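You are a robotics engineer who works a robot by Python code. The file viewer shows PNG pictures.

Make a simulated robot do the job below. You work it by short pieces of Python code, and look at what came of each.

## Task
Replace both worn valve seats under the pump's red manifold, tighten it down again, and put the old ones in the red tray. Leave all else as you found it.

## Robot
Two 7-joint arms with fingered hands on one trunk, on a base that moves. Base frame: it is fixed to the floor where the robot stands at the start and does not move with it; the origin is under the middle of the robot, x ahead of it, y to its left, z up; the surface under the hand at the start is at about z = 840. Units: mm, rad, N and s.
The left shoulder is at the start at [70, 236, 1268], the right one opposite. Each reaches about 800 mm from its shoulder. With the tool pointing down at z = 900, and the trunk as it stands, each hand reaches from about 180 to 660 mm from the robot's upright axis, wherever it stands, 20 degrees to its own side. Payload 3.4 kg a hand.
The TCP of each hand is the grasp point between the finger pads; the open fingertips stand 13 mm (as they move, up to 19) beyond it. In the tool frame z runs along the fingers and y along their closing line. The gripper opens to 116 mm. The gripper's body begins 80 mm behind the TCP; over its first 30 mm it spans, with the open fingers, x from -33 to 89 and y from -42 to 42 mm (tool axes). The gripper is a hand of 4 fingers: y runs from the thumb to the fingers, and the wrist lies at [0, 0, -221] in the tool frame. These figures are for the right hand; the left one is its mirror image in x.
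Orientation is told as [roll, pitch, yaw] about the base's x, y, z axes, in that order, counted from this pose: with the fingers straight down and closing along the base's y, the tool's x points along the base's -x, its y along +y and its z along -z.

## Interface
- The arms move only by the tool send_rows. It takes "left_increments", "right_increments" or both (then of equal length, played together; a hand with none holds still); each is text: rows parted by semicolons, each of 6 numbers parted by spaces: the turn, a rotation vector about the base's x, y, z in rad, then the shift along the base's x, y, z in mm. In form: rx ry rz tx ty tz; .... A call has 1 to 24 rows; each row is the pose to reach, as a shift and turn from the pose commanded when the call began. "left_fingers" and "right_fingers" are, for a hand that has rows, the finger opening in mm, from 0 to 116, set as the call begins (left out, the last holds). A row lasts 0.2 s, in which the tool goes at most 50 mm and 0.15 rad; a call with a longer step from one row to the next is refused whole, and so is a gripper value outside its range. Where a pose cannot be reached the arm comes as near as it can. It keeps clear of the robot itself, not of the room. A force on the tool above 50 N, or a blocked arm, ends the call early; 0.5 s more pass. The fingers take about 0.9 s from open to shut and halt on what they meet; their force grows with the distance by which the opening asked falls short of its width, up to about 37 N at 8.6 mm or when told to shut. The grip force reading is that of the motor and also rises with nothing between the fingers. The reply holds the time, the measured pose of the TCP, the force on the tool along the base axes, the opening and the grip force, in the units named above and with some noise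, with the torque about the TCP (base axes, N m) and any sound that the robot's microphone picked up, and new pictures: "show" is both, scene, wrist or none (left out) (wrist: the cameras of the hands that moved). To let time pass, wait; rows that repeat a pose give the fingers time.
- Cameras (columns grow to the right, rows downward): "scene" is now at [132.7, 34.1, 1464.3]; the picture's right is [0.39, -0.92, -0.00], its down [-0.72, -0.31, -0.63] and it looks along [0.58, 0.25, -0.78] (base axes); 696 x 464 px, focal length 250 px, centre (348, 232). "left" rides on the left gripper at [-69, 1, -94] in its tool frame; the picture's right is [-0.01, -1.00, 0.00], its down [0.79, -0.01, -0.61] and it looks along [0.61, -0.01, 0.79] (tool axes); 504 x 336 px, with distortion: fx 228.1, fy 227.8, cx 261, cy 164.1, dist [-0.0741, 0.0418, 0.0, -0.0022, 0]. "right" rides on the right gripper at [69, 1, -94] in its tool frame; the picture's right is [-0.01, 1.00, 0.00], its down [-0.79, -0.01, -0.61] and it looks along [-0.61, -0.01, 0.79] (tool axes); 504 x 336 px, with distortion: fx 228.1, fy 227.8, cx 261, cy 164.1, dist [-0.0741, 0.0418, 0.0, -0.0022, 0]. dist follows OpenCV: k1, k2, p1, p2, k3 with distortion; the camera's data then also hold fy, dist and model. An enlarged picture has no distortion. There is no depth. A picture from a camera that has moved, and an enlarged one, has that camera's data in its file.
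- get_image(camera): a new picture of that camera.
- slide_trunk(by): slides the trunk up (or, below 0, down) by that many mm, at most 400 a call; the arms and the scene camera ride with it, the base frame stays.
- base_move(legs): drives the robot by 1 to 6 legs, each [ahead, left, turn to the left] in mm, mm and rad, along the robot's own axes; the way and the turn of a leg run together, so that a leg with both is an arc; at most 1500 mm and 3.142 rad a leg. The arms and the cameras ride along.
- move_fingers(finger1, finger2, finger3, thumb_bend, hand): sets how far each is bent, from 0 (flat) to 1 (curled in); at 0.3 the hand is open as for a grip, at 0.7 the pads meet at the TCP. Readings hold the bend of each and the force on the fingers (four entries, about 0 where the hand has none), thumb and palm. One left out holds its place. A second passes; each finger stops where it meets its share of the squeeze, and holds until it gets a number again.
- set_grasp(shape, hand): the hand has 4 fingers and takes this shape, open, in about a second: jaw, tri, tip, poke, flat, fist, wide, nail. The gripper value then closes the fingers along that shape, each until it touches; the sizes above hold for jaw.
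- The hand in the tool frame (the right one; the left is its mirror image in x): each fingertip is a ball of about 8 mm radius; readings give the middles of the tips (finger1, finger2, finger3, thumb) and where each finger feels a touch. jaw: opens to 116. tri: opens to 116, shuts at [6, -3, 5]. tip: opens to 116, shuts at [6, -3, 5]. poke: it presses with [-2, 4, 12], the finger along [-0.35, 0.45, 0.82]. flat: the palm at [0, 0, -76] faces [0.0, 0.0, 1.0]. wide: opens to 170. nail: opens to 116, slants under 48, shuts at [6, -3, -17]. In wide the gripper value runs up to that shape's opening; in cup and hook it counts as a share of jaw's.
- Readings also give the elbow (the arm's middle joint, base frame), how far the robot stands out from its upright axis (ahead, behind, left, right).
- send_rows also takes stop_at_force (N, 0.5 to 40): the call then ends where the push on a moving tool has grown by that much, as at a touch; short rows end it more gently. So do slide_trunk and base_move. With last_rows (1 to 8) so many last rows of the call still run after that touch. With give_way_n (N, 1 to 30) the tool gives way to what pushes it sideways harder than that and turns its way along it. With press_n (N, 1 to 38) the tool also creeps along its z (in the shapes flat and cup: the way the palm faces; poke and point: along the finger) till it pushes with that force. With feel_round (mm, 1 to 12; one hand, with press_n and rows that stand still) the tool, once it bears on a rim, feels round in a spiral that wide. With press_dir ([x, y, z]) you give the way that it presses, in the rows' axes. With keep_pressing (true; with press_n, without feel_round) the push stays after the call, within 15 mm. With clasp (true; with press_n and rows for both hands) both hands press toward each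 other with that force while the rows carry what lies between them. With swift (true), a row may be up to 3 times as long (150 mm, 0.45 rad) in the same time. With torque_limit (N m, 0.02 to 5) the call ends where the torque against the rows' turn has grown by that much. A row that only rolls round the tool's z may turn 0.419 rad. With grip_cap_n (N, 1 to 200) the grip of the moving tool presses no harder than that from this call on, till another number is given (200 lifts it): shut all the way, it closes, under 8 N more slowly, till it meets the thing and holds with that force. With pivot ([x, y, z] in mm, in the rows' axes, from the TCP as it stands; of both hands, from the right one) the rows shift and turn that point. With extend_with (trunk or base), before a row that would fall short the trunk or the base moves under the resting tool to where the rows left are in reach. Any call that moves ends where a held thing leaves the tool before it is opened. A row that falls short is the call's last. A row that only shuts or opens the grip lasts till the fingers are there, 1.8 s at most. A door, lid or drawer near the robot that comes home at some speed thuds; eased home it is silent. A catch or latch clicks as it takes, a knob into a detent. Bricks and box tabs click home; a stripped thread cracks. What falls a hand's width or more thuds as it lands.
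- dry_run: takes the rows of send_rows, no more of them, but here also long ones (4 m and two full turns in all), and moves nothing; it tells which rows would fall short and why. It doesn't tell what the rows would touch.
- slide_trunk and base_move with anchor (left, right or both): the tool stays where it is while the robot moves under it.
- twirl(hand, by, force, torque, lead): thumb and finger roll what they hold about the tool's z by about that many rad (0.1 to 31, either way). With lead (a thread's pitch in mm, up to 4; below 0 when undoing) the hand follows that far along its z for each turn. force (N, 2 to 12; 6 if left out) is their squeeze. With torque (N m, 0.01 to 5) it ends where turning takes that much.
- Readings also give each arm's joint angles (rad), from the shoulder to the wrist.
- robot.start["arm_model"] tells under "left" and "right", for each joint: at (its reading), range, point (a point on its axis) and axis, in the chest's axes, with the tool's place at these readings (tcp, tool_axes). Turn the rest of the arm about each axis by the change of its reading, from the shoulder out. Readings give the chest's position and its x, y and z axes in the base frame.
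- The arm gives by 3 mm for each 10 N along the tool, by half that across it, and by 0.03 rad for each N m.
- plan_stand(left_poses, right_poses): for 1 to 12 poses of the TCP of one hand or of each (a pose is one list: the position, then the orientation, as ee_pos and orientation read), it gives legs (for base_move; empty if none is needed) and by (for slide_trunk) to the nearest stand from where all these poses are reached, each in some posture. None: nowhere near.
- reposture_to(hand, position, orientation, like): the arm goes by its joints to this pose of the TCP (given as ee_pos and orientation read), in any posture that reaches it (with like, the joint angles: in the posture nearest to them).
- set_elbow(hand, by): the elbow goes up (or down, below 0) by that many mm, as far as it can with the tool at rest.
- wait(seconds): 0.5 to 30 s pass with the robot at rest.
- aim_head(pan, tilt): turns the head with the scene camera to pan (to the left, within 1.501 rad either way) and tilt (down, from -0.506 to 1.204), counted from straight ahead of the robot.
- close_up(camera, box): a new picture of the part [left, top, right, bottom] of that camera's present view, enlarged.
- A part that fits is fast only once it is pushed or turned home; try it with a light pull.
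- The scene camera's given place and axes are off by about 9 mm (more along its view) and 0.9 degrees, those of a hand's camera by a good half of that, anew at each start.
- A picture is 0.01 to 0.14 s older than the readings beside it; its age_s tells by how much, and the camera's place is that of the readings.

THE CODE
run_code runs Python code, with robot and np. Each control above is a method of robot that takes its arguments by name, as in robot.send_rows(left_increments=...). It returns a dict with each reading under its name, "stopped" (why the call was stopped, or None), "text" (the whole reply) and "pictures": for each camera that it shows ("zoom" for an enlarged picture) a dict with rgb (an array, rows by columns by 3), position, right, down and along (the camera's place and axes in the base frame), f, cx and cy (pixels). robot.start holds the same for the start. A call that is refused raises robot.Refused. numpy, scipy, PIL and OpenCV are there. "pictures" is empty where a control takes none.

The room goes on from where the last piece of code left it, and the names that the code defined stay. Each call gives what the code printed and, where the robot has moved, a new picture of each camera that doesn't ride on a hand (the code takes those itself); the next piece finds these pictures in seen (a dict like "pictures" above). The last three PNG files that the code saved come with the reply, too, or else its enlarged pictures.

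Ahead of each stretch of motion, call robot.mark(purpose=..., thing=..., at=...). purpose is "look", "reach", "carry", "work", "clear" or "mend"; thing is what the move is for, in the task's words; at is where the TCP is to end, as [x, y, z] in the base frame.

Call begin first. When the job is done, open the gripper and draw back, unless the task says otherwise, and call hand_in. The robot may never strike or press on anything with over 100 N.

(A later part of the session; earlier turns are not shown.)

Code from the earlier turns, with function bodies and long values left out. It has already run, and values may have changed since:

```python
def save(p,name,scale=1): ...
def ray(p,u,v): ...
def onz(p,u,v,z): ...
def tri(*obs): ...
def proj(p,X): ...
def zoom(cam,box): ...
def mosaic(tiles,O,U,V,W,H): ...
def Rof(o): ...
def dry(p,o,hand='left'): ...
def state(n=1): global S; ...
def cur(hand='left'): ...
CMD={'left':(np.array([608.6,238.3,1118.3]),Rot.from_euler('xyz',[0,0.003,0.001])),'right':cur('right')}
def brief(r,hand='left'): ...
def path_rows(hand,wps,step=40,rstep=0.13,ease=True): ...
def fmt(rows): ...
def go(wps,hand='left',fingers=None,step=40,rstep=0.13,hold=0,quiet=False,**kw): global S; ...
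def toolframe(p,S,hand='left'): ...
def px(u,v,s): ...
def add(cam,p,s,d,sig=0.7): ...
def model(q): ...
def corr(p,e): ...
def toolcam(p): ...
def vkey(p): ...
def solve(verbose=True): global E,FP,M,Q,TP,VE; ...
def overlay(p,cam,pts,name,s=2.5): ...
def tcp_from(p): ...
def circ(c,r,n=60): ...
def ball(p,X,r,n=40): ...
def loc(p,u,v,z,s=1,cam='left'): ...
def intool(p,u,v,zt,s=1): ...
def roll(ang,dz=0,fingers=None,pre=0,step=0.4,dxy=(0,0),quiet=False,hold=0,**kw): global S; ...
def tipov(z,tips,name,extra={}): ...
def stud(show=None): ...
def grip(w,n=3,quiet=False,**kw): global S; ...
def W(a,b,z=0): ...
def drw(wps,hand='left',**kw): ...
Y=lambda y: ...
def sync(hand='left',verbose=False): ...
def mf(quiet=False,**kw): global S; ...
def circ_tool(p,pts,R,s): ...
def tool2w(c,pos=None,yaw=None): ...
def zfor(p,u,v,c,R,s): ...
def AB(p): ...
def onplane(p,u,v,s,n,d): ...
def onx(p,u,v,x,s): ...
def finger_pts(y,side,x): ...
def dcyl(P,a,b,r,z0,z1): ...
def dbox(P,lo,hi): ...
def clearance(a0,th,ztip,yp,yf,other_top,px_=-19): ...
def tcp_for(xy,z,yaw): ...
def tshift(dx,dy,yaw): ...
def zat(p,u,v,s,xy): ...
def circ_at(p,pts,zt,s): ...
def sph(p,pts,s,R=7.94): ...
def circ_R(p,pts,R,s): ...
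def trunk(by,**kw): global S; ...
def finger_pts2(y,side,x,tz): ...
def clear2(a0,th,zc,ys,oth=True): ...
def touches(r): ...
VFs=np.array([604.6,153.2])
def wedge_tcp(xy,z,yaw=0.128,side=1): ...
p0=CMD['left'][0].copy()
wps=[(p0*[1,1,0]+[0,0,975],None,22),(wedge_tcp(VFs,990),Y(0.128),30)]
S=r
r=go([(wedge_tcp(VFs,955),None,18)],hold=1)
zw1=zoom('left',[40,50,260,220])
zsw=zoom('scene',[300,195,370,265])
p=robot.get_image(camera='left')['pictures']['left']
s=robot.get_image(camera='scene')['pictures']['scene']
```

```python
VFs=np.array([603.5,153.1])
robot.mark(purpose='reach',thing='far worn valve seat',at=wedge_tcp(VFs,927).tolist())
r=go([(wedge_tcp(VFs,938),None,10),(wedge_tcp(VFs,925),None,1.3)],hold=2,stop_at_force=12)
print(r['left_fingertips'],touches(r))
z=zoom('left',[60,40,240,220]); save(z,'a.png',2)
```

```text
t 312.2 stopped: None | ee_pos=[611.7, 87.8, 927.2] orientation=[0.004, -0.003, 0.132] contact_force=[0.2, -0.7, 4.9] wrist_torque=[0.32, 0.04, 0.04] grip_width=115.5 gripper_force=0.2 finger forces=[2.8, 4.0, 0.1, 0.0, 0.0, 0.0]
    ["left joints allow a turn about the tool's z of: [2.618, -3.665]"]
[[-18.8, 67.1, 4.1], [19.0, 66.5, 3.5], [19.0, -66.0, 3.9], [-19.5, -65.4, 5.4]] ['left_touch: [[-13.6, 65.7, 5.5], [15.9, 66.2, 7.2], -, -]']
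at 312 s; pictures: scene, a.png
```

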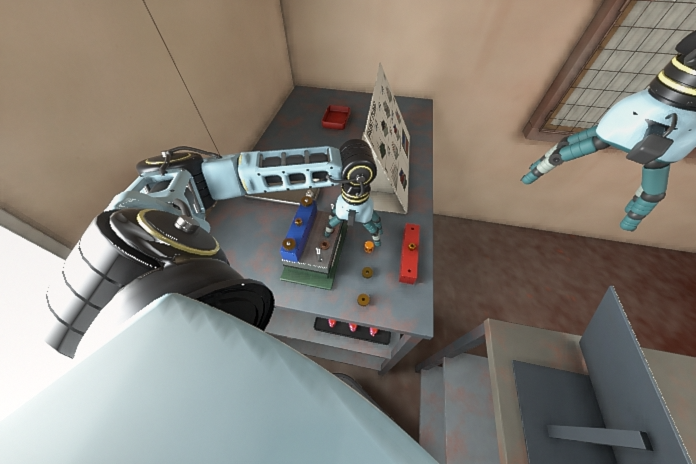

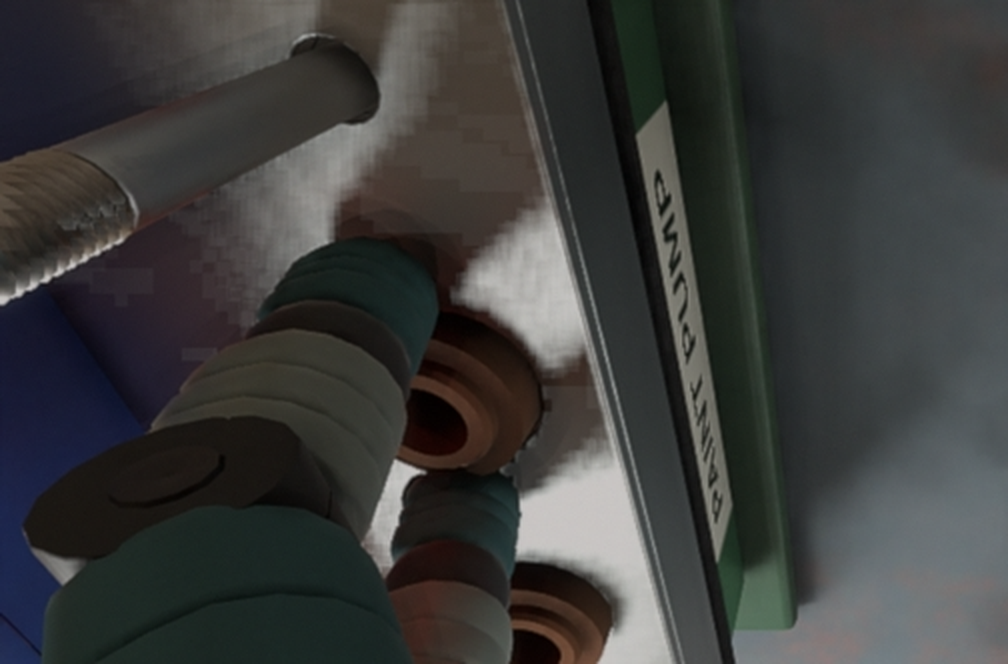

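```python
robot.mark(purpose='carry',thing='far worn valve seat',at=wedge_tcp(VFs,945).tolist())
r=go([(wedge_tcp(VFs,935),None,1.5),(wedge_tcp(VFs,945),None,3)],hold=1)
print(r['left_fingertips'],touches(r))
z=zoom('left',[60,40,240,220]); save(z,'a.png',2)
```

```text
t 315.0 stopped: None | ee_pos=[611.7, 87.7, 943.8] orientation=[-0.008, -0.003, 0.132] contact_force=[0.0, -0.4, -0.5] wrist_torque=[0.01, 0.0, 0.01] grip_width=115.1 gripper_force=0.2 finger forces=[1.3, 1.4, 0.0, 0.0, 0.1, 0.0]
    ["left joints allow a turn about the tool's z of: [2.618, -3.491]"]
[[-19.0, 65.4, 5.1], [18.1, 65.5, 3.8], [19.0, -66.0, 3.9], [-19.5, -65.4, 5.4]] ['left_touch: [[-13.2, 64.9, 7.1], [11.7, 66.9, 6.1], -, -]']
at 315 s; pictures: scene, a.png
```

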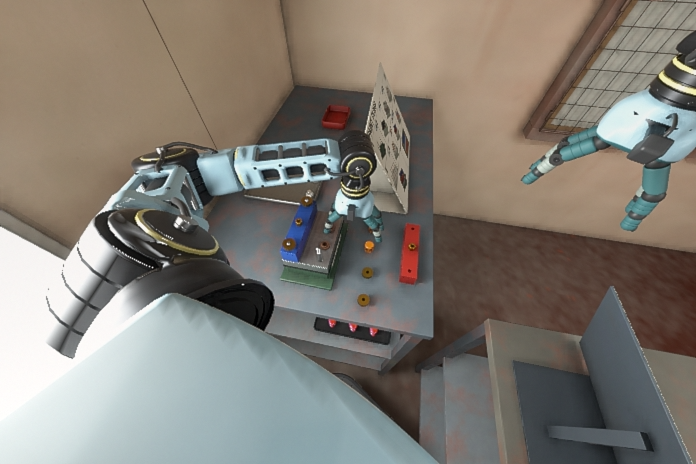

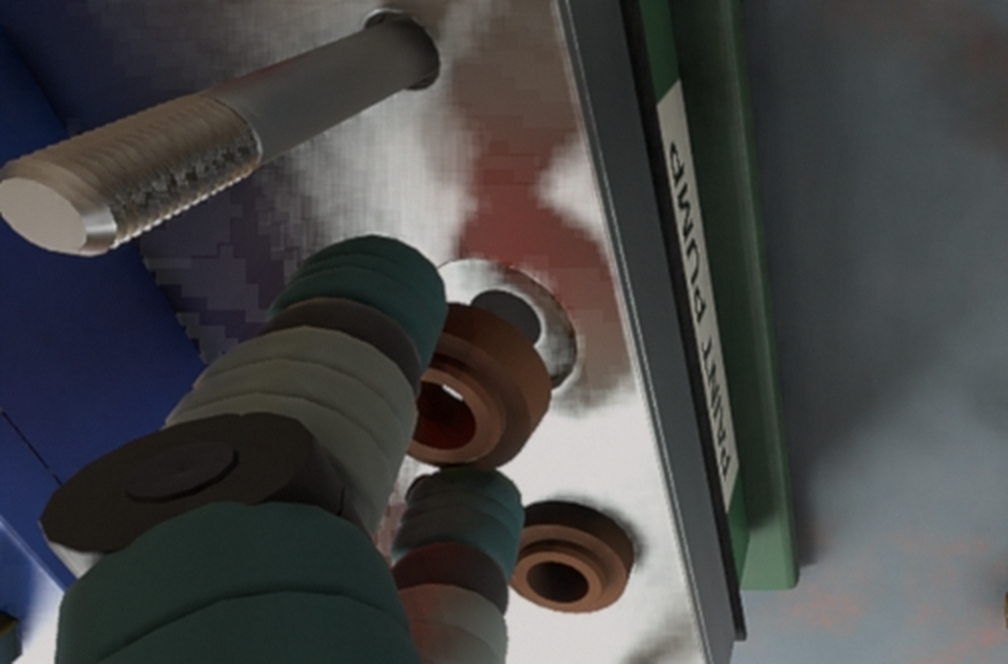

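```python
OLD1=W(475,-112,0)[:2]; OLD2=W(475,-150,0)[:2]
robot.mark(purpose='carry',thing='far worn valve seat',at=wedge_tcp(OLD1,860).tolist())
p0=CMD['left'][0]
wps=[(p0+[-2,-12,8],None,12),(wedge_tcp(OLD1,930)+[10,20,0],None,24),(wedge_tcp(OLD1,905),None,20),(wedge_tcp(OLD1,868),None,13)]
print(drw(wps))
r=go(wps,hold=1); print(touches(r))
z=zoom('left',[60,40,240,220]); save(z,'a.png',2)
```

```text
every row is in reach
left fingertips at the last pose, as now bent (base frame): [[504.0, -47.0, 863.0], [467.0, -52.0, 864.0], [484.0, -183.0, 864.0], [521.0, -178.0, 863.0]]
t 318.8 stopped: None | ee_pos=[494.0, -113.4, 867.8] orientation=[-0.008, -0.003, 0.132] contact_force=[0.0, 0.1, 0.4] wrist_torque=[0.0, 0.02, -0.02] grip_width=115.7 gripper_force=0.1 finger forces=[0.0, 0.0, 0.0, 0.0, 0.1, 0.0]
    ["left joints allow a turn about the tool's z of: [3.316, -3.316]", 'heard: thud']
[]
at 319 s; pictures: scene, a.png
```

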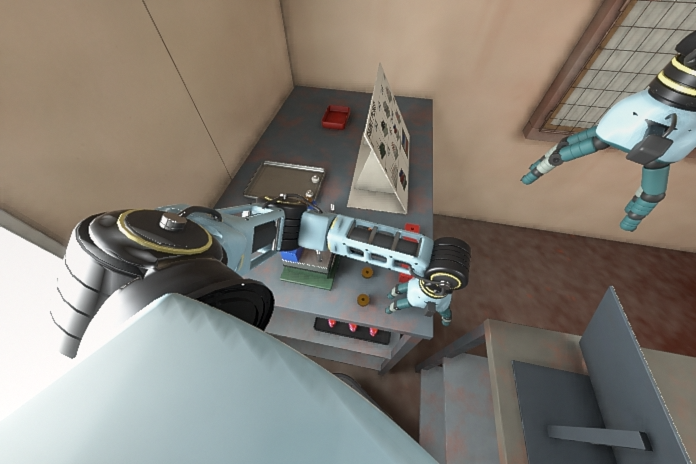

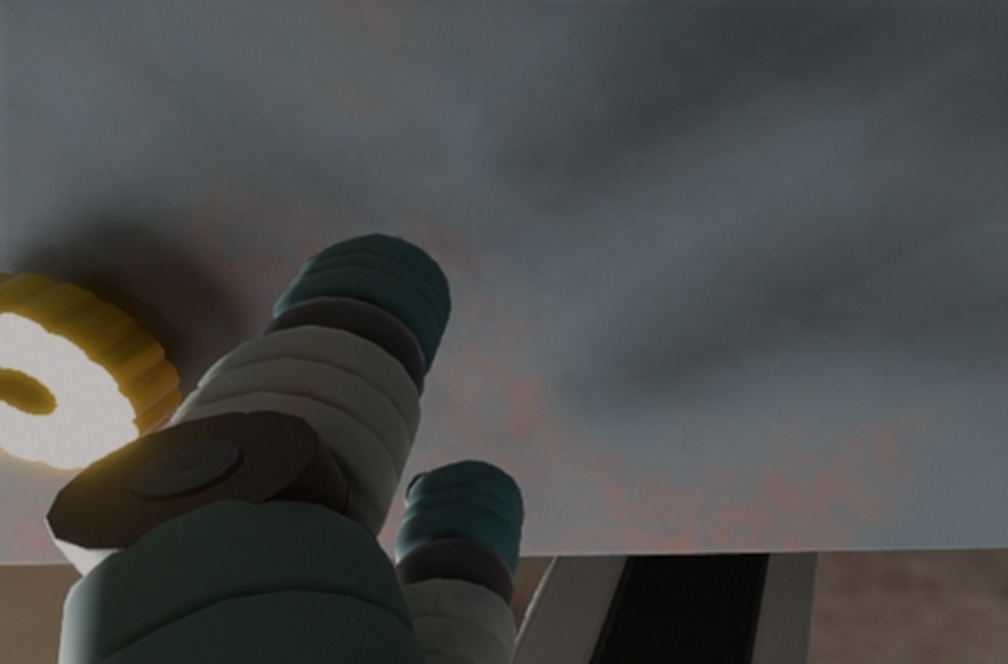

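```python
p=robot.get_image(camera='left')['pictures']['left']; save(p,'a.png',2)
z=zoom('scene',[260,180,480,400]); save(z,'b.png',2)
s=robot.get_image(camera='right')['pictures']['right']; save(s,'c.png',2)
```

```text
at 323 s; pictures: a.png, b.png, c.png
```

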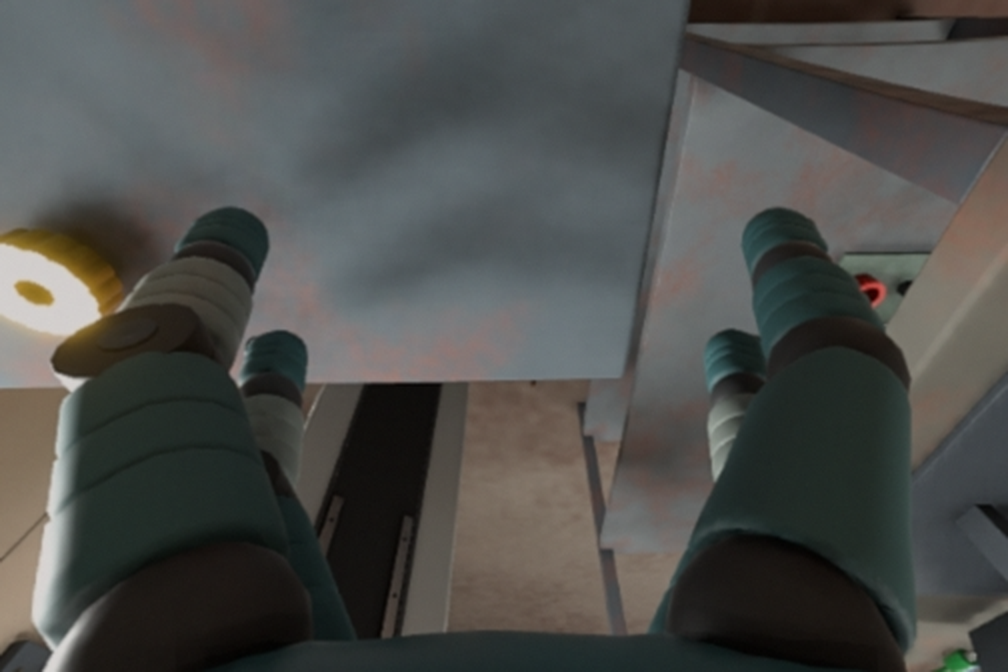

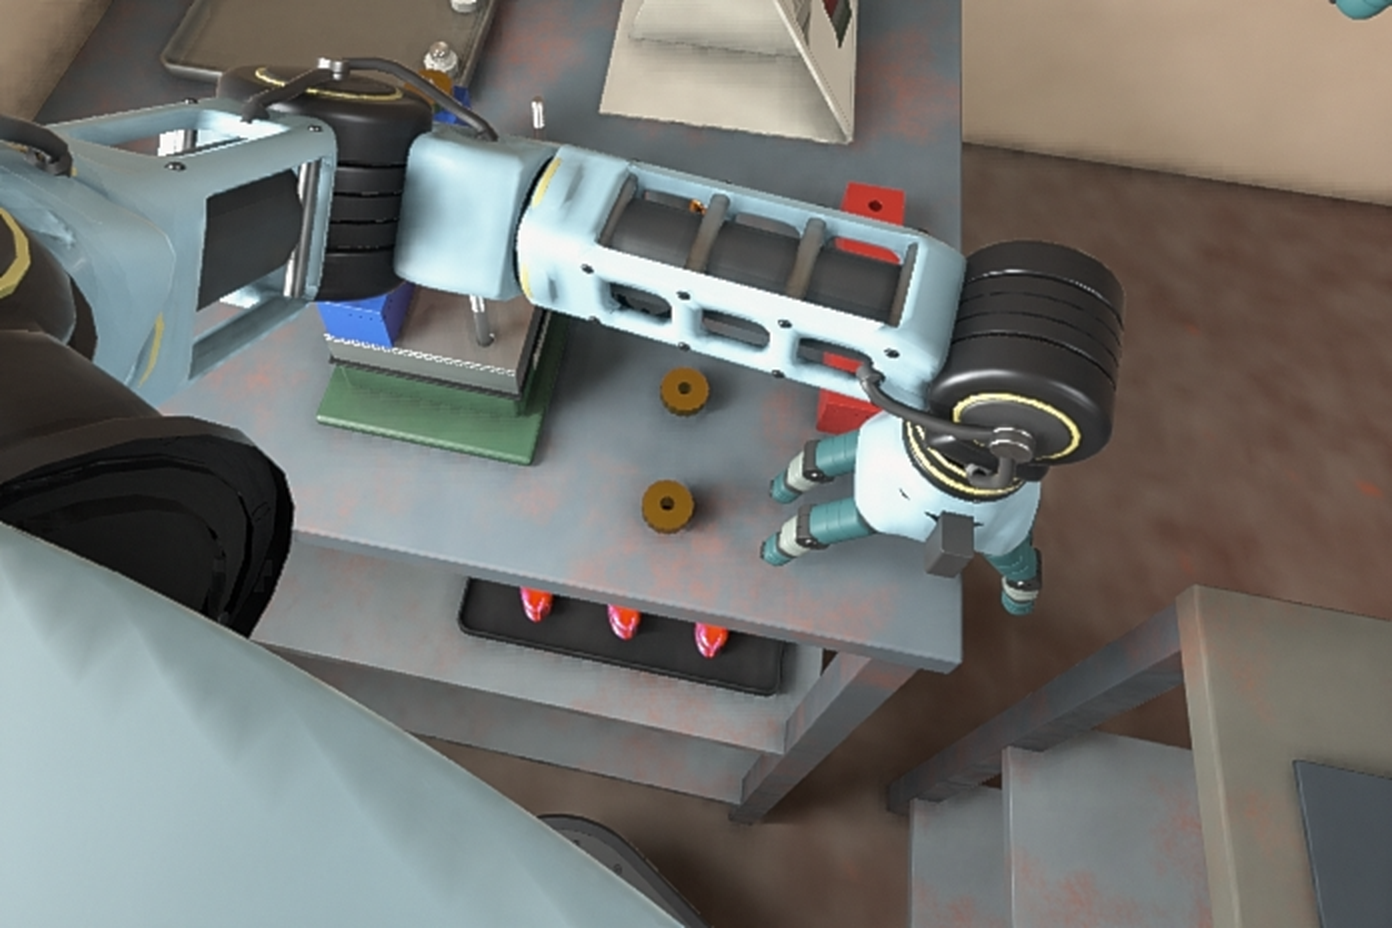

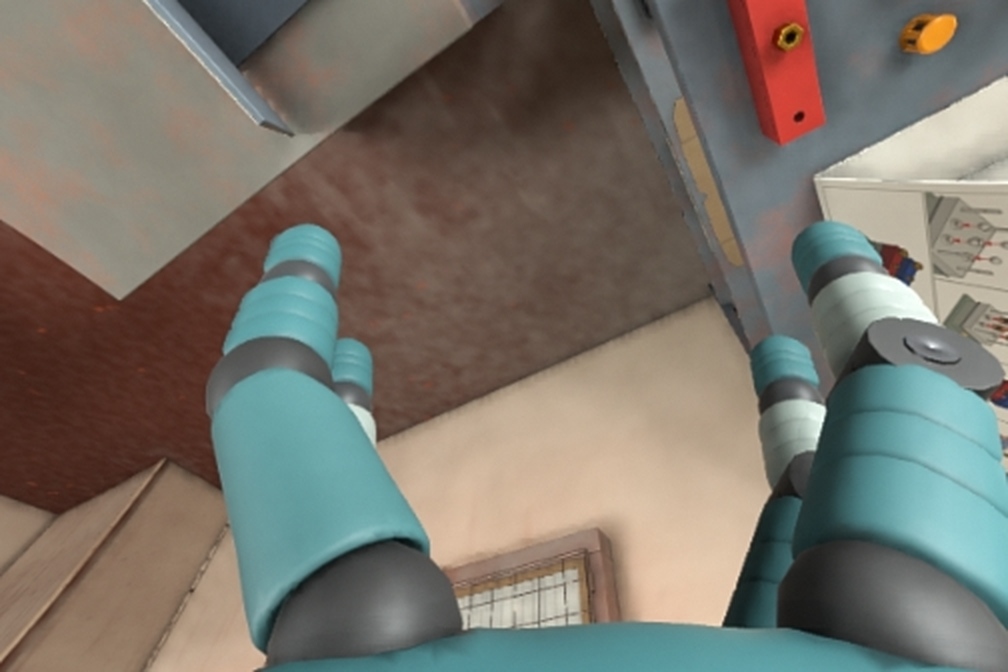

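```python
z1=zoom('left',[220,170,320,250]); save(z1,'a.png',2)
z2=zoom('left',[150,180,350,330]); save(z2,'b.png',2)
z3=zoom('scene',[320,320,480,464]); save(z3,'c.png',2)
print(z1['position'])
```

```text
[ 560.7 -104.1  960.3]
at 325 s; pictures: a.png, b.png, c.png
```

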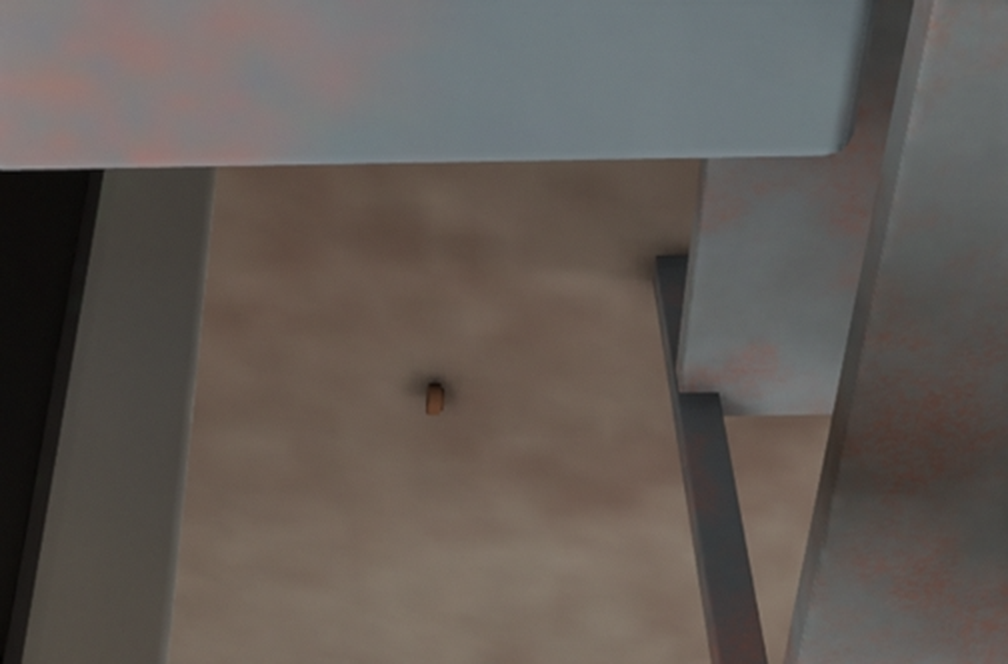

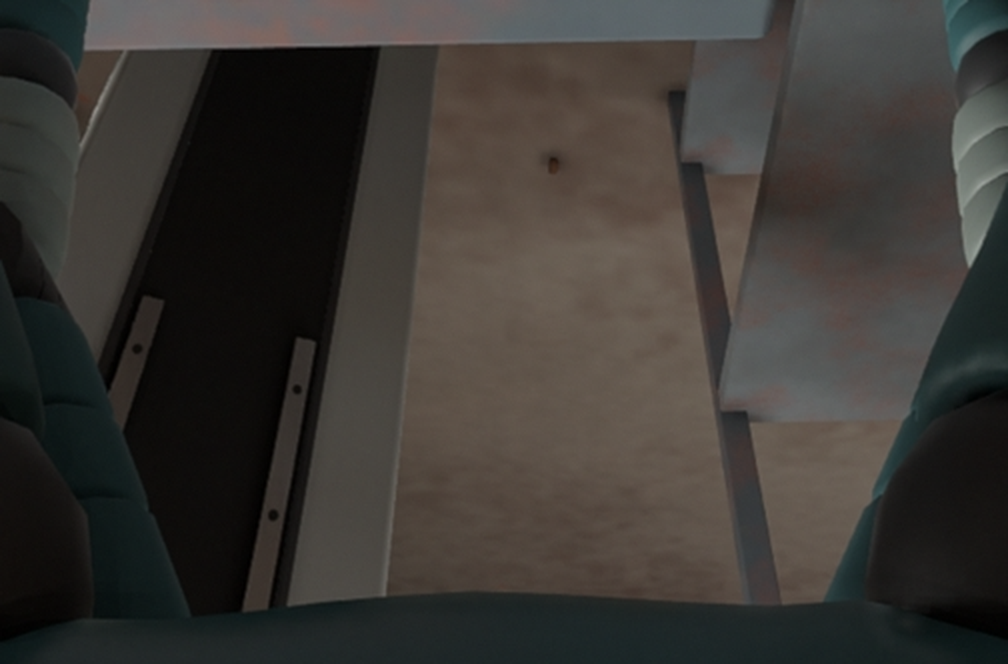

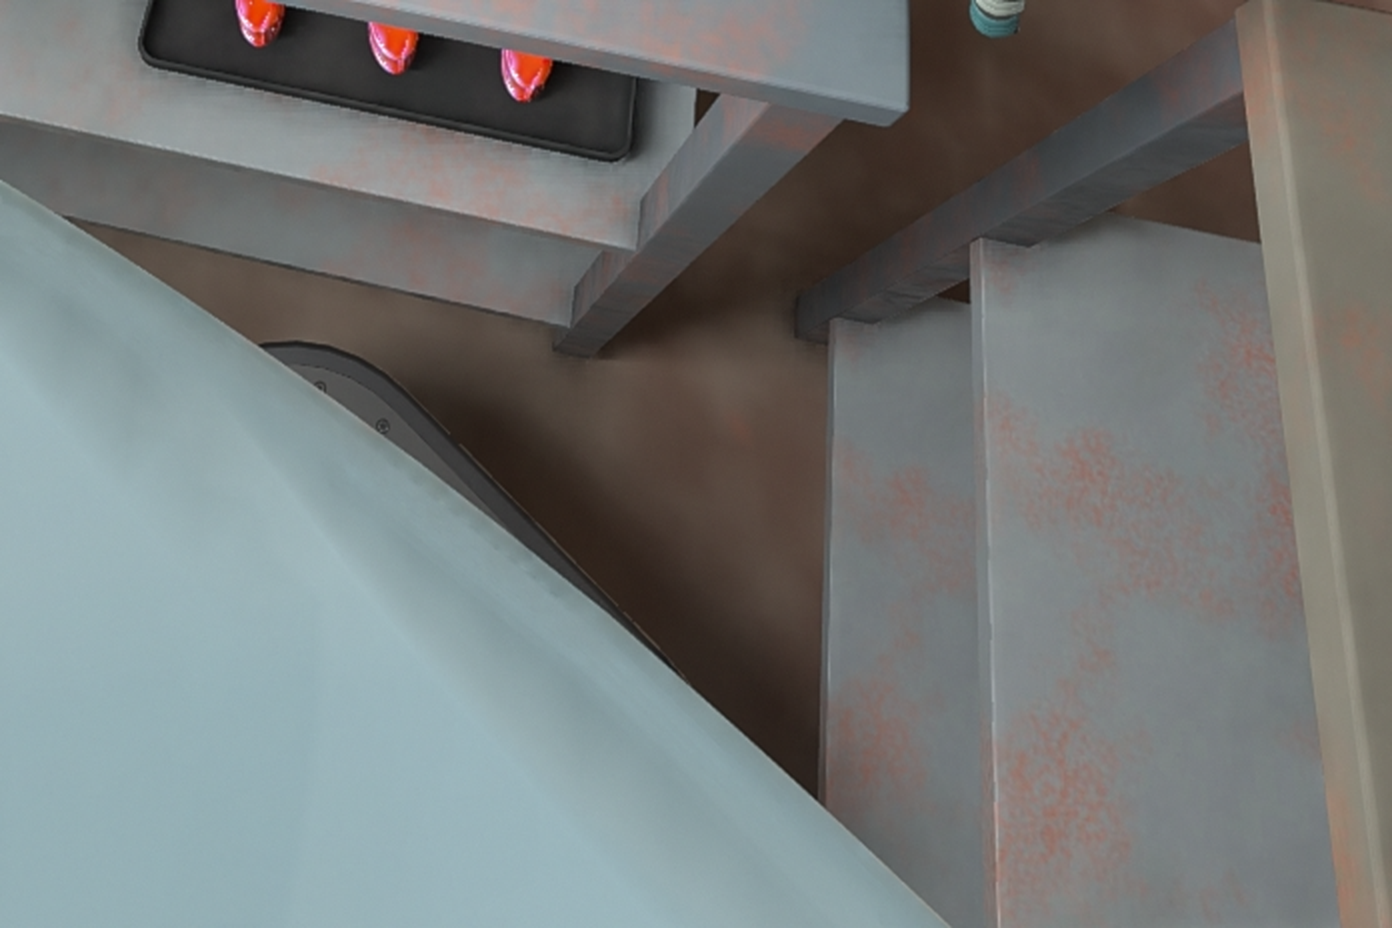

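```python
print(onz(corr(z1,E['left']),*px(434,398,2),12).round(0), onz(corr(z2,E['left']),*px(553,165,2),12).round(0))
z3=zoom('left',[220,180,320,260]); save(z3,'a.png',2)
import time; time.sleep(3.3)
z4=zoom('left',[220,180,320,260]); save(z4,'b.png',2)
```

```text
[-610. -292.   12.] [-609. -291.   12.]
at 325 s; pictures: a.png, b.png
```

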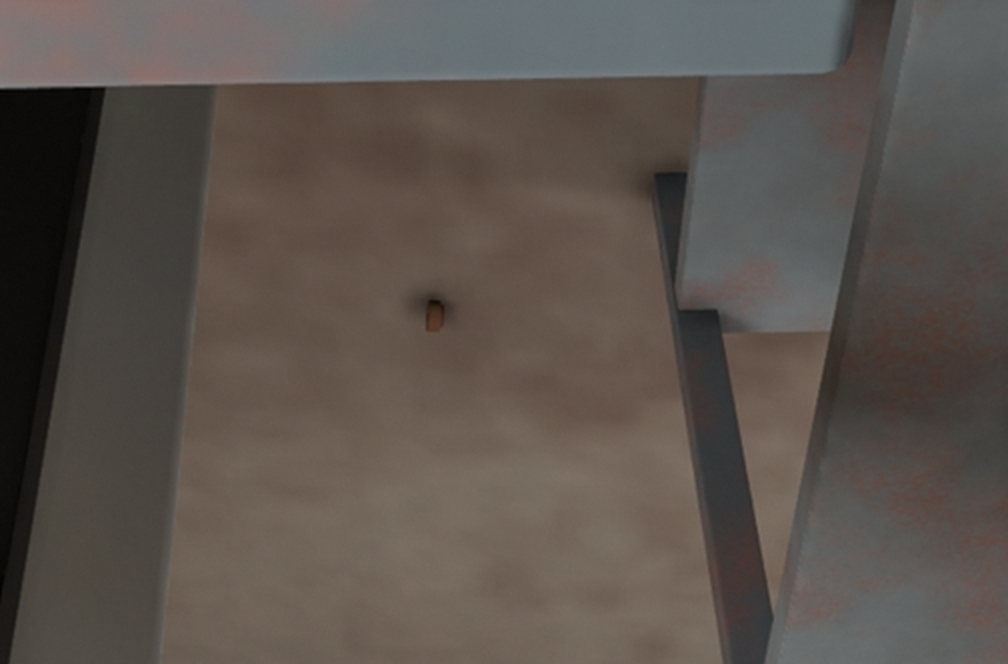

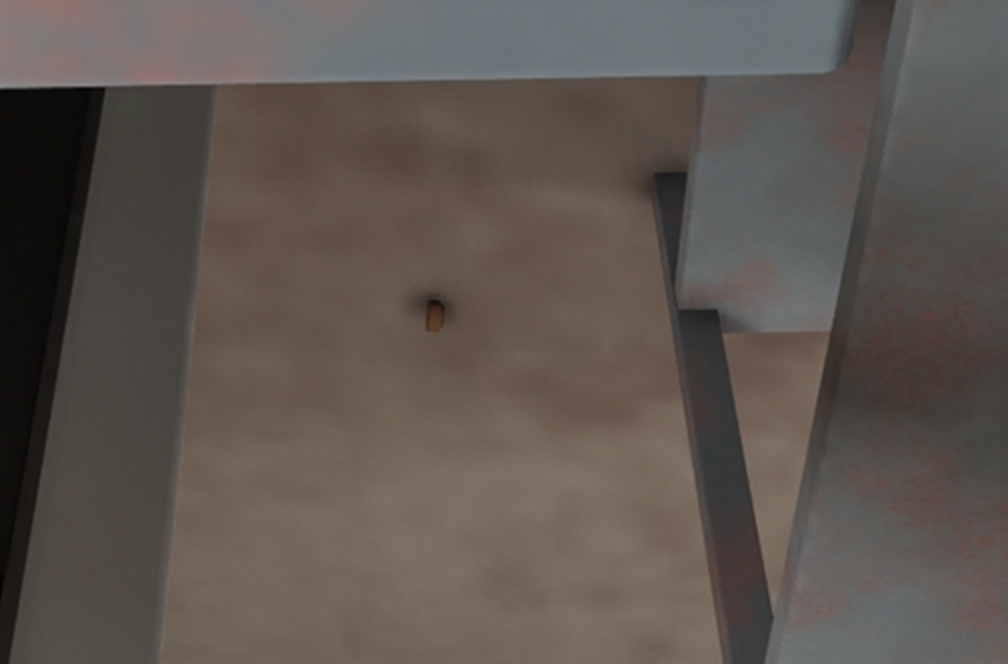

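```python
FLOOR_SEAT=np.array([-610,-292,12.])
VNs=np.array([553.7,146.5])
robot.mark(purpose='reach',thing='near worn valve seat',at=wedge_tcp(VNs,927).tolist())
p0=CMD['left'][0]
wps=[(p0+[8,25,60],None,35),(wedge_tcp(VNs,975)+[5,-55,0],None,40),(wedge_tcp(VNs,965)+[0,-10,0],None,28),(wedge_tcp(VNs,948),None,14)]
print(drw(wps))
r=go(wps,hold=1)
zw2=zoom('left',[90,60,230,180]); save(zw2,'a.png',2.5)
```

```text
every row is in reach
left fingertips at the last pose, as now bent (base frame): [[573.0, 148.0, 943.0], [535.0, 144.0, 943.0], [552.0, 13.0, 944.0], [590.0, 18.0, 943.0]]
t 327.9 stopped: None | ee_pos=[563.4, 81.8, 947.8] orientation=[-0.009, -0.003, 0.132] contact_force=[-0.5, 0.9, -0.3] wrist_torque=[0.01, -0.01, 0.05] grip_width=115.7 gripper_force=0.0 finger forces=[0.0, 0.1, 0.1, 0.0, 0.1, 0.0]
    ["left joints allow a turn about the tool's z of: [2.793, -3.491]"]
at 328 s; pictures: scene, a.png
```

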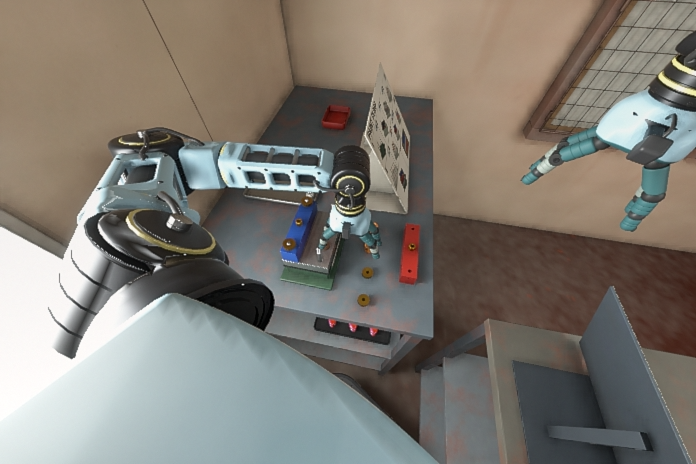

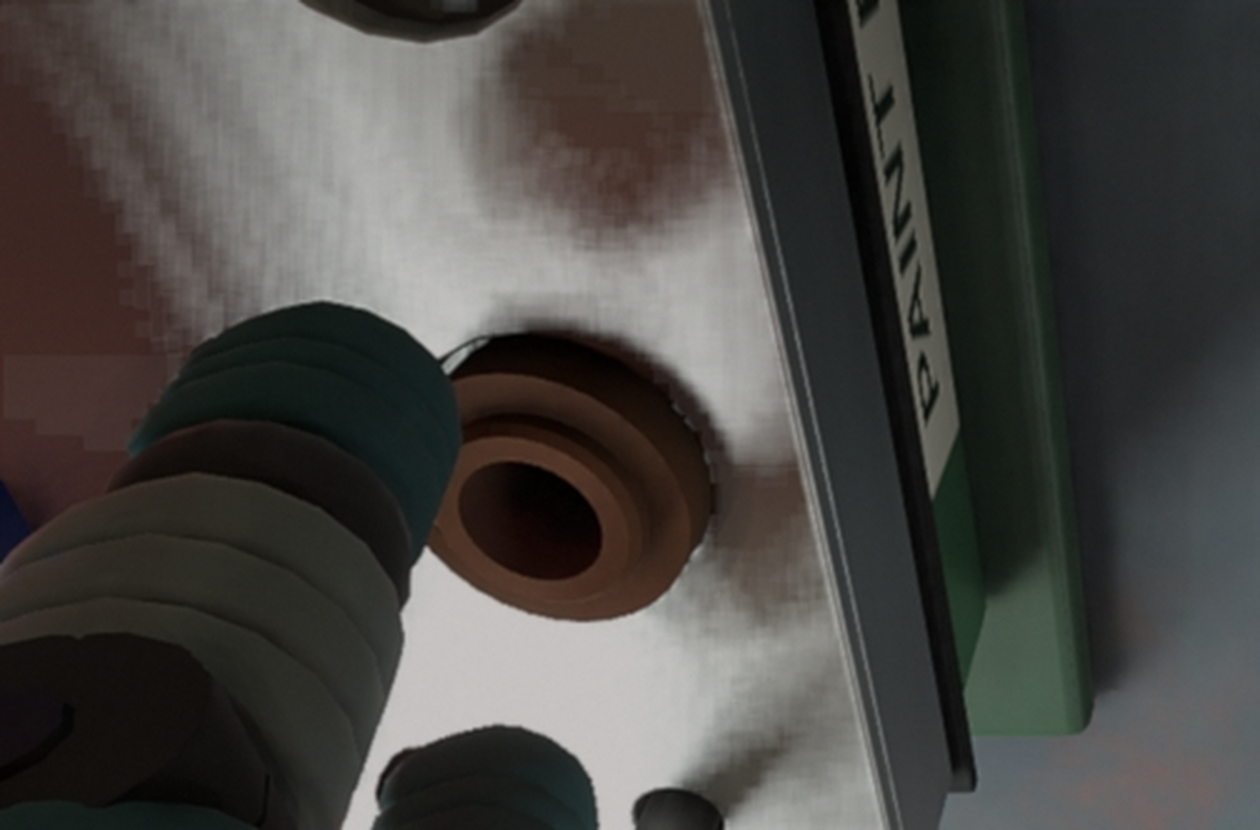

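```python
for n,(u,v) in dict(r=(696,520),t=(510,373),b=(585,620),h=(530,521)).items():
    zt=947.8-921.7-(4.5 if n=='h' else 0)
    c=intool(zw2,u,v,zt,2.5); print(n,c.round(1),tool2w(c).round(1))
c=intool(zw1,626,398,954.3-921.7-4.5,2.5); print('far hole',c.round(1))
print(CMD['left'][0], r['left_fingertips'])
```

```text
r [ 2.1 53.  26.1] [554.4 133.9 921.2]
t [-12.3  65.3  26.1] [567.1 147.9 921.2]
b [13.2 66.3 26.1] [541.7 145.5 921.1]
h [-0.4 65.5 21.6] [555.3 146.6 925.6]
far hole [ 0.8 66.3 28.1]
[562.08665499  81.33747996 948.        ] [[-19.2, 64.9, 4.8], [18.6, 65.9, 4.9], [19.0, -66.0, 3.9], [-19.5, -65.4, 5.4]]
at 328 s; pictures: none, as the robot has not moved
```

```python
VNs=np.array([553.6,146.5])
r=go([(wedge_tcp(VNs,936),None,8),(wedge_tcp(VNs,925),None,1.3)],hold=1,stop_at_force=12)
print(r['left_fingertips'],touches(r))
ea=np.array([np.cos(0.128),np.sin(0.128)])
MID=VNs+25*ea
robot.mark(purpose='work',thing='near worn valve seat',at=wedge_tcp(MID,934).tolist())
r=go([(wedge_tcp(VNs,938.5),None,2.3)],hold=1)
print(r['left_fingertips'],touches(r))
z=zoom('left',[60,40,240,220]); save(z,'a.png',2)
```

```text
t 330.6 stopped: None | ee_pos=[562.0, 81.9, 927.3] orientation=[0.001, -0.005, 0.129] contact_force=[0.7, 0.1, 5.1] wrist_torque=[0.29, 0.04, -0.06] grip_width=115.7 gripper_force=0.1 finger forces=[3.0, 2.8, 0.1, 0.0, 0.0, 0.0]
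    ["left joints allow a turn about the tool's z of: [2.793, -3.491]"]
[[-19.8, 66.9, 3.6], [19.3, 67.1, 4.8], [19.0, -66.0, 3.9], [-19.5, -65.4, 5.4]] ['left_touch: [[-15.5, 66.4, 8.5], [15.2, 66.3, 7.0], -, -]']
t 332.5 stopped: None | ee_pos=[561.6, 81.2, 939.2] orientation=[-0.007, -0.004, 0.13] contact_force=[0.0, 0.3, 0.1] wrist_torque=[0.02, 0.0, 0.0] grip_width=115.7 gripper_force=0.0 finger forces=[0.0, 0.0, 0.0, 0.0, 0.0, 0.0]
    ["left joints allow a turn about the tool's z of: [2.793, -3.491]"]
[[-18.6, 66.6, 5.2], [19.2, 66.4, 5.2], [19.0, -66.0, 3.9], [-19.5, -65.4, 5.4]] []
at 333 s; pictures: scene, a.png
```

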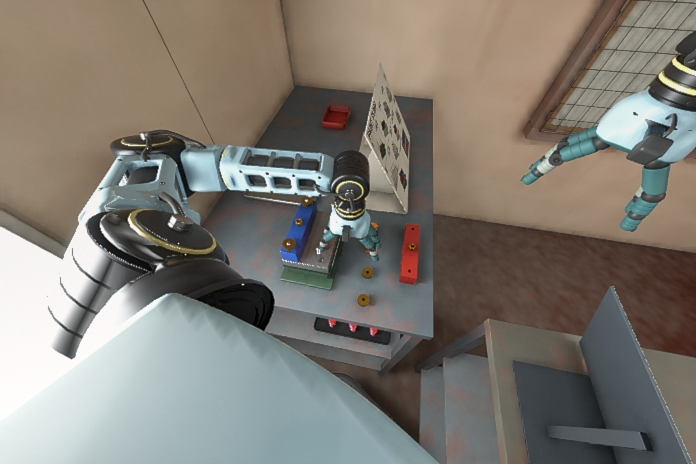

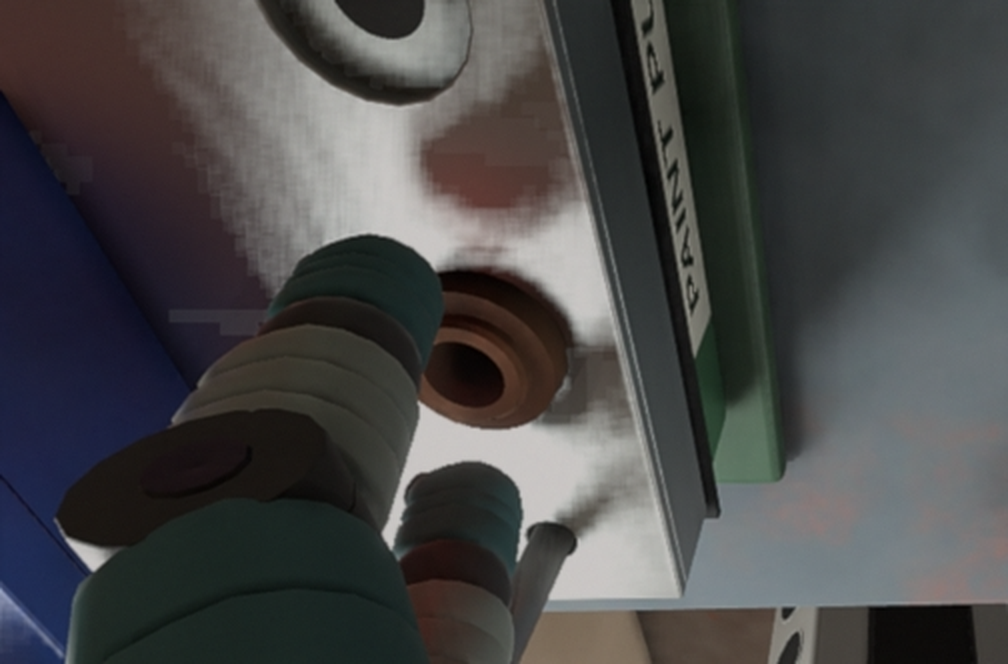

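```python
robot.mark(purpose='mend',thing='near worn valve seat',at=wedge_tcp(MID,934).tolist())
Vp=VNs+np.array([0.1,-0.7])
pts=[wedge_tcp(Vp,z) for z in (934,930,927,925,923.5,923.5)]+[wedge_tcp(Vp+[0,0.5],928),wedge_tcp(VNs,935),wedge_tcp(VNs+1*ea,940),wedge_tcp(VNs+8*ea,940.5),wedge_tcp(VNs+18*ea,939),wedge_tcp(MID,936),wedge_tcp(MID,934)]
p0=CMD['left'][0]
rows=[[0,0,0,*(p-p0)] for p in pts]
r=robot.send_rows(left_increments=fmt(rows)); S=r; CMD['left']=(pts[-1],CMD['left'][1]); brief(r)
print(r['left_fingertips'],touches(r))
z=zoom('left',[60,40,240,220]); save(z,'a.png',2)
```

```text
t 335.7 stopped: None | ee_pos=[585.8, 83.6, 933.7] orientation=[-0.007, -0.004, 0.13] contact_force=[0.4, -0.3, -0.7] wrist_torque=[-0.01, 0.02, 0.01] grip_width=115.3 gripper_force=0.1 finger forces=[1.4, 1.4, 0.0, 0.1, 0.1, 0.1]
    ["left joints allow a turn about the tool's z of: [2.793, -3.491]"]
[[-18.5, 66.6, 3.6], [19.2, 66.4, 5.2], [19.0, -66.0, 3.9], [-19.5, -65.4, 5.4]] ['left_touch: [[-12.1, 65.9, 6.8], [12.1, 67.1, 7.3], -, -]']
at 336 s; pictures: scene, a.png
```

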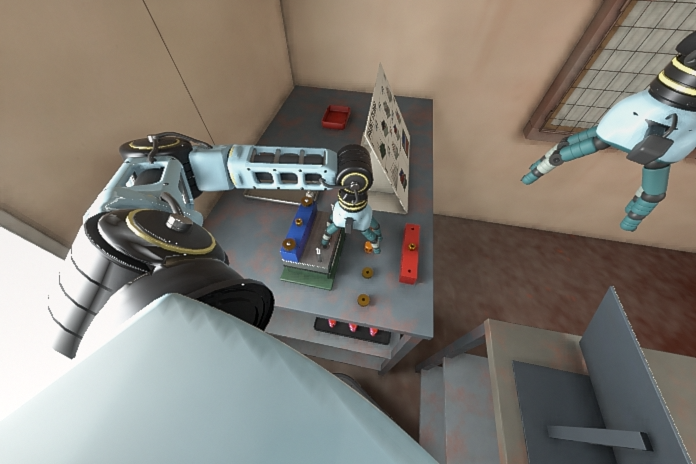

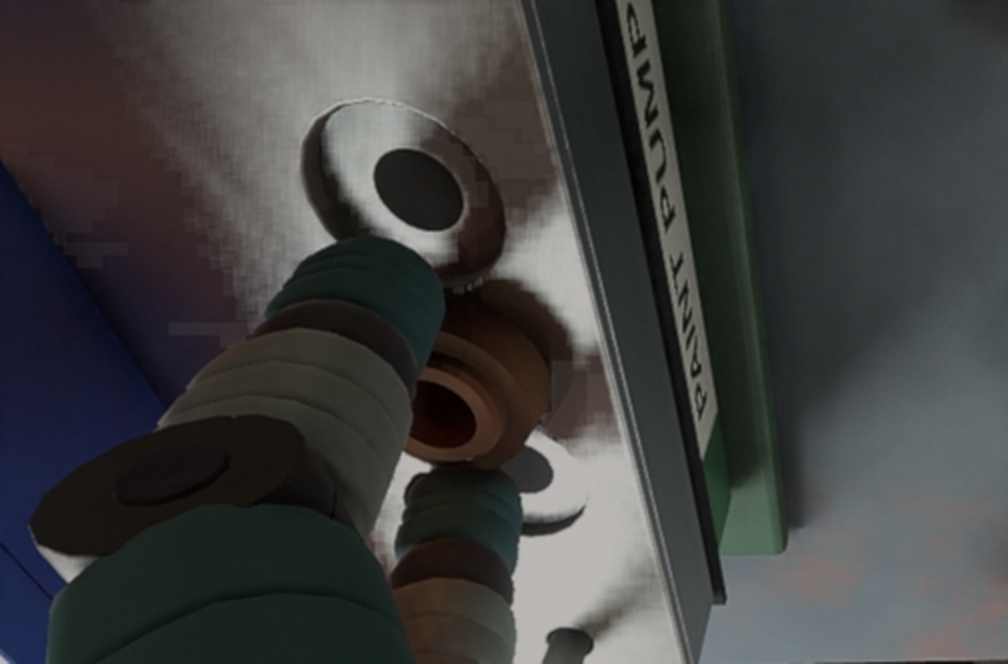

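```python
robot.mark(purpose='reach',thing='near worn valve seat',at=wedge_tcp(MID,926).tolist())
r=go([(wedge_tcp(MID,926),None,2)],hold=1,stop_at_force=8)
print(r['left_fingertips'],touches(r))
z=zoom('left',[60,40,240,220]); save(z,'a.png',2)
```

```text
t 336.9 stopped: None | ee_pos=[587.1, 83.5, 927.1] orientation=[-0.001, -0.002, 0.131] contact_force=[-0.2, -0.1, 3.0] wrist_torque=[0.16, 0.04, -0.02] grip_width=115.9 gripper_force=0.1 finger forces=[2.4, 2.3, 0.0, 0.0, 0.1, 0.0]
    ["left joints allow a turn about the tool's z of: [2.793, -3.316]"]
[[-18.4, 67.2, 5.1], [19.2, 66.4, 5.2], [19.0, -66.0, 3.9], [-19.5, -65.4, 5.4]] ['left_touch: [[-11.3, 66.0, 3.0], [12.8, 66.6, 3.6], -, -]']
at 337 s; pictures: scene, a.png
```

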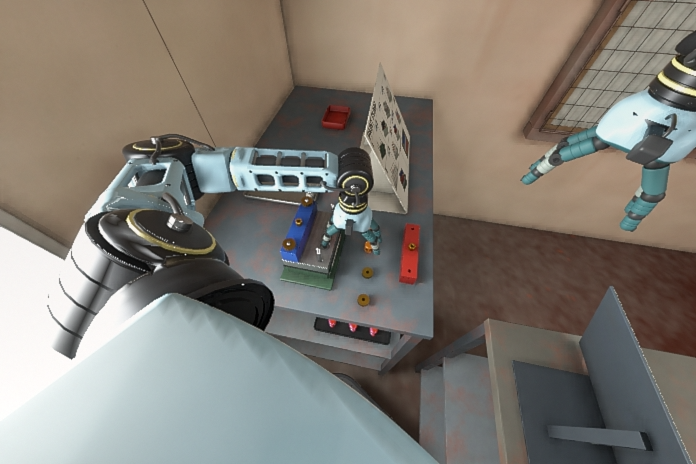

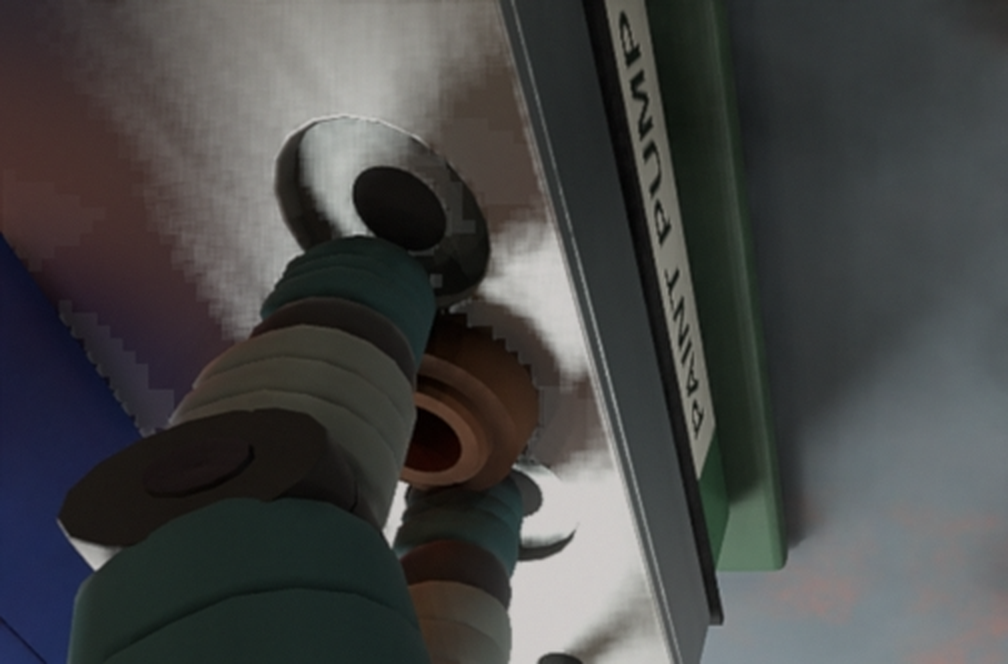

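```python
OLD1=W(485,-108,0)[:2]
robot.mark(purpose='carry',thing='near worn valve seat',at=wedge_tcp(OLD1,855).tolist())
p0=CMD['left'][0]
r=go([(p0+[0,0,8],None,4),(p0+[0,-3,16],None,8)])
print(r['left_fingertips'],touches(r))
ff=r['left_finger forces']
if min(ff[:2])>1.2:
    wps=[(p0+[0,-45,18],None,22),(wedge_tcp(OLD1,905)+[18,35,0],None,28),(wedge_tcp(OLD1,880),None,22),(wedge_tcp(OLD1,862),None,10)]
    r=go(wps); print(r['left_fingertips'],touches(r))
    if min(r['left_finger forces'][:2])>1.0:
        r=go([(wedge_tcp(OLD1,853),None,2)],stop_at_force=1.5); print(r['left_fingertips'],touches(r))
z=zoom('left',[60,40,240,220]); save(z,'a.png',2)
```

```text
t 338.1 stopped: None | ee_pos=[587.8, 80.8, 941.7] orientation=[-0.008, -0.002, 0.132] contact_force=[-0.2, 0.4, -0.3] wrist_torque=[0.0, -0.02, -0.03] grip_width=115.9 gripper_force=0.1 finger forces=[2.1, 2.1, 0.0, 0.0, 0.0, 0.0]
    ["left joints allow a turn about the tool's z of: [2.793, -3.491]"]
[[-18.6, 66.4, 5.2], [19.2, 66.4, 5.2], [19.0, -66.0, 3.9], [-19.5, -65.4, 5.4]] ['left_touch: [[-12.3, 64.8, 5.1], [12.0, 66.1, 3.7], -, -]']
t 341.2 stopped: None | ee_pos=[503.0, -108.0, 863.3] orientation=[-0.008, -0.004, 0.132] contact_force=[-0.2, -0.8, -0.8] wrist_torque=[0.06, -0.02, -0.01] grip_width=115.9 gripper_force=0.0 finger forces=[2.0, 2.0, 0.1, 0.1, 0.0, 0.1]
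    ["left joints allow a turn about the tool's z of: [3.316, -3.316]"]
[[-18.6, 66.4, 5.2], [19.2, 66.4, 5.2], [19.0, -66.0, 3.9], [-19.5, -65.4, 5.4]] ['left_touch: [[-11.5, 65.1, 2.9], [12.3, 66.1, 3.5], -, -]']
t 342.7 stopped: None | ee_pos=[503.0, -108.9, 853.8] orientation=[-0.008, -0.004, 0.132] contact_force=[0.1, -0.2, 0.3] wrist_torque=[0.0, -0.01, -0.02] grip_width=115.9 gripper_force=0.1 finger forces=[2.0, 2.0, 0.0, 0.0, 0.0, 0.0]
    ["left joints allow a turn about the tool's z of: [3.316, -3.316]"]
[[-18.6, 66.4, 5.2], [18.3, 67.5, 5.2], [19.0, -66.0, 3.9], [-19.5, -65.4, 5.4]] ['left_touch: [[-12.7, 65.2, 3.0], [11.9, 65.6, 3.6], -, -]']
at 343 s; pictures: scene, a.png
```

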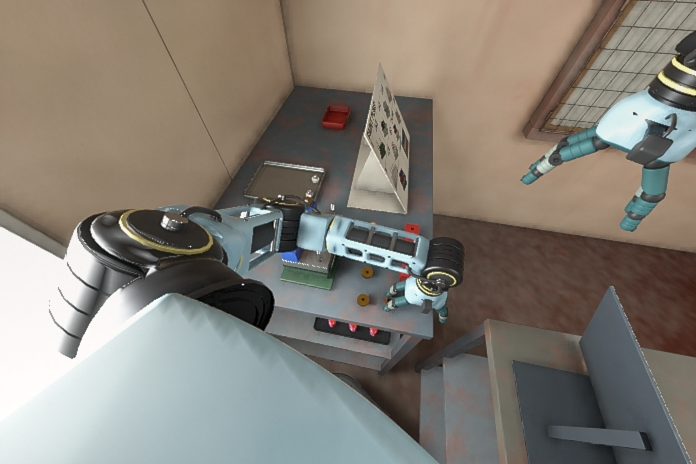

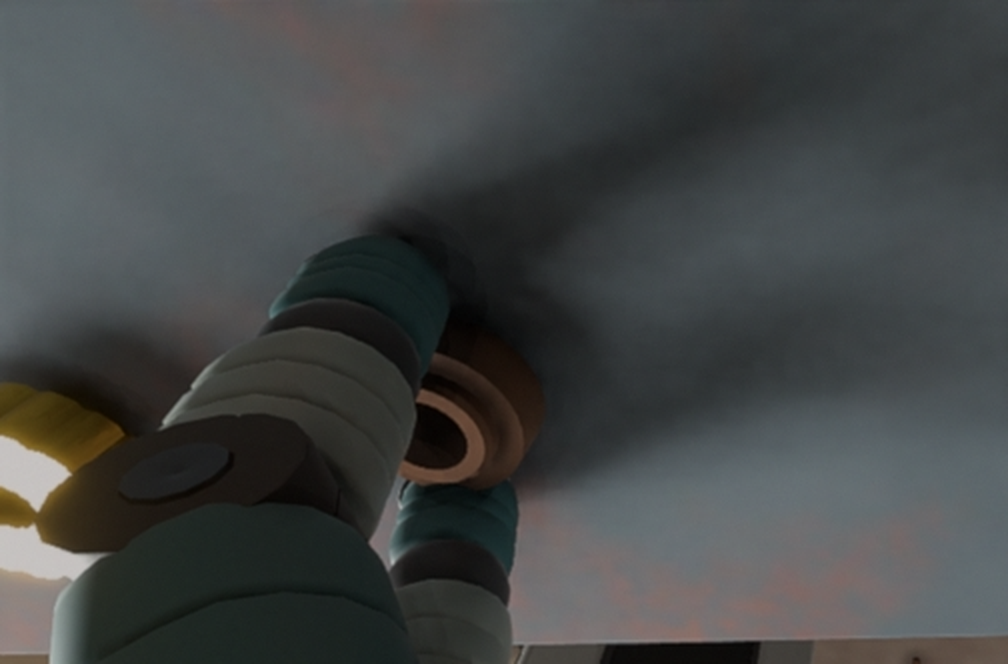

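```python
robot.mark(purpose='clear',thing='near worn valve seat',at=wedge_tcp(OLD1,900).tolist())
r=mf(finger1=0.41,finger2=0.23)
z=zoom('left',[60,40,240,220]); save(z,'a.png',2)
```

```text
t 343.8 stopped: None | ee_pos=[502.9, -108.9, 853.9] orientation=[-0.008, -0.004, 0.132] contact_force=[-0.4, -0.2, -0.2] wrist_torque=[0.0, -0.02, 0.03] grip_width=112.9 gripper_force=0.7 finger forces=[0.3, 0.4, 0.0, 0.0, 0.1, 0.0]
    [[-19.0, 61.1, 4.1], [19.9, 75.4, 1.1], [19.0, -66.0, 3.9], [-19.5, -65.4, 5.4]] [0.33, 0.21, 0.3, 0.28] ['left_touch: [[-11.3, 65.0, 3.3], [12.4, 71.6, 2.8], -, -]']
at 344 s; pictures: scene, a.png
```

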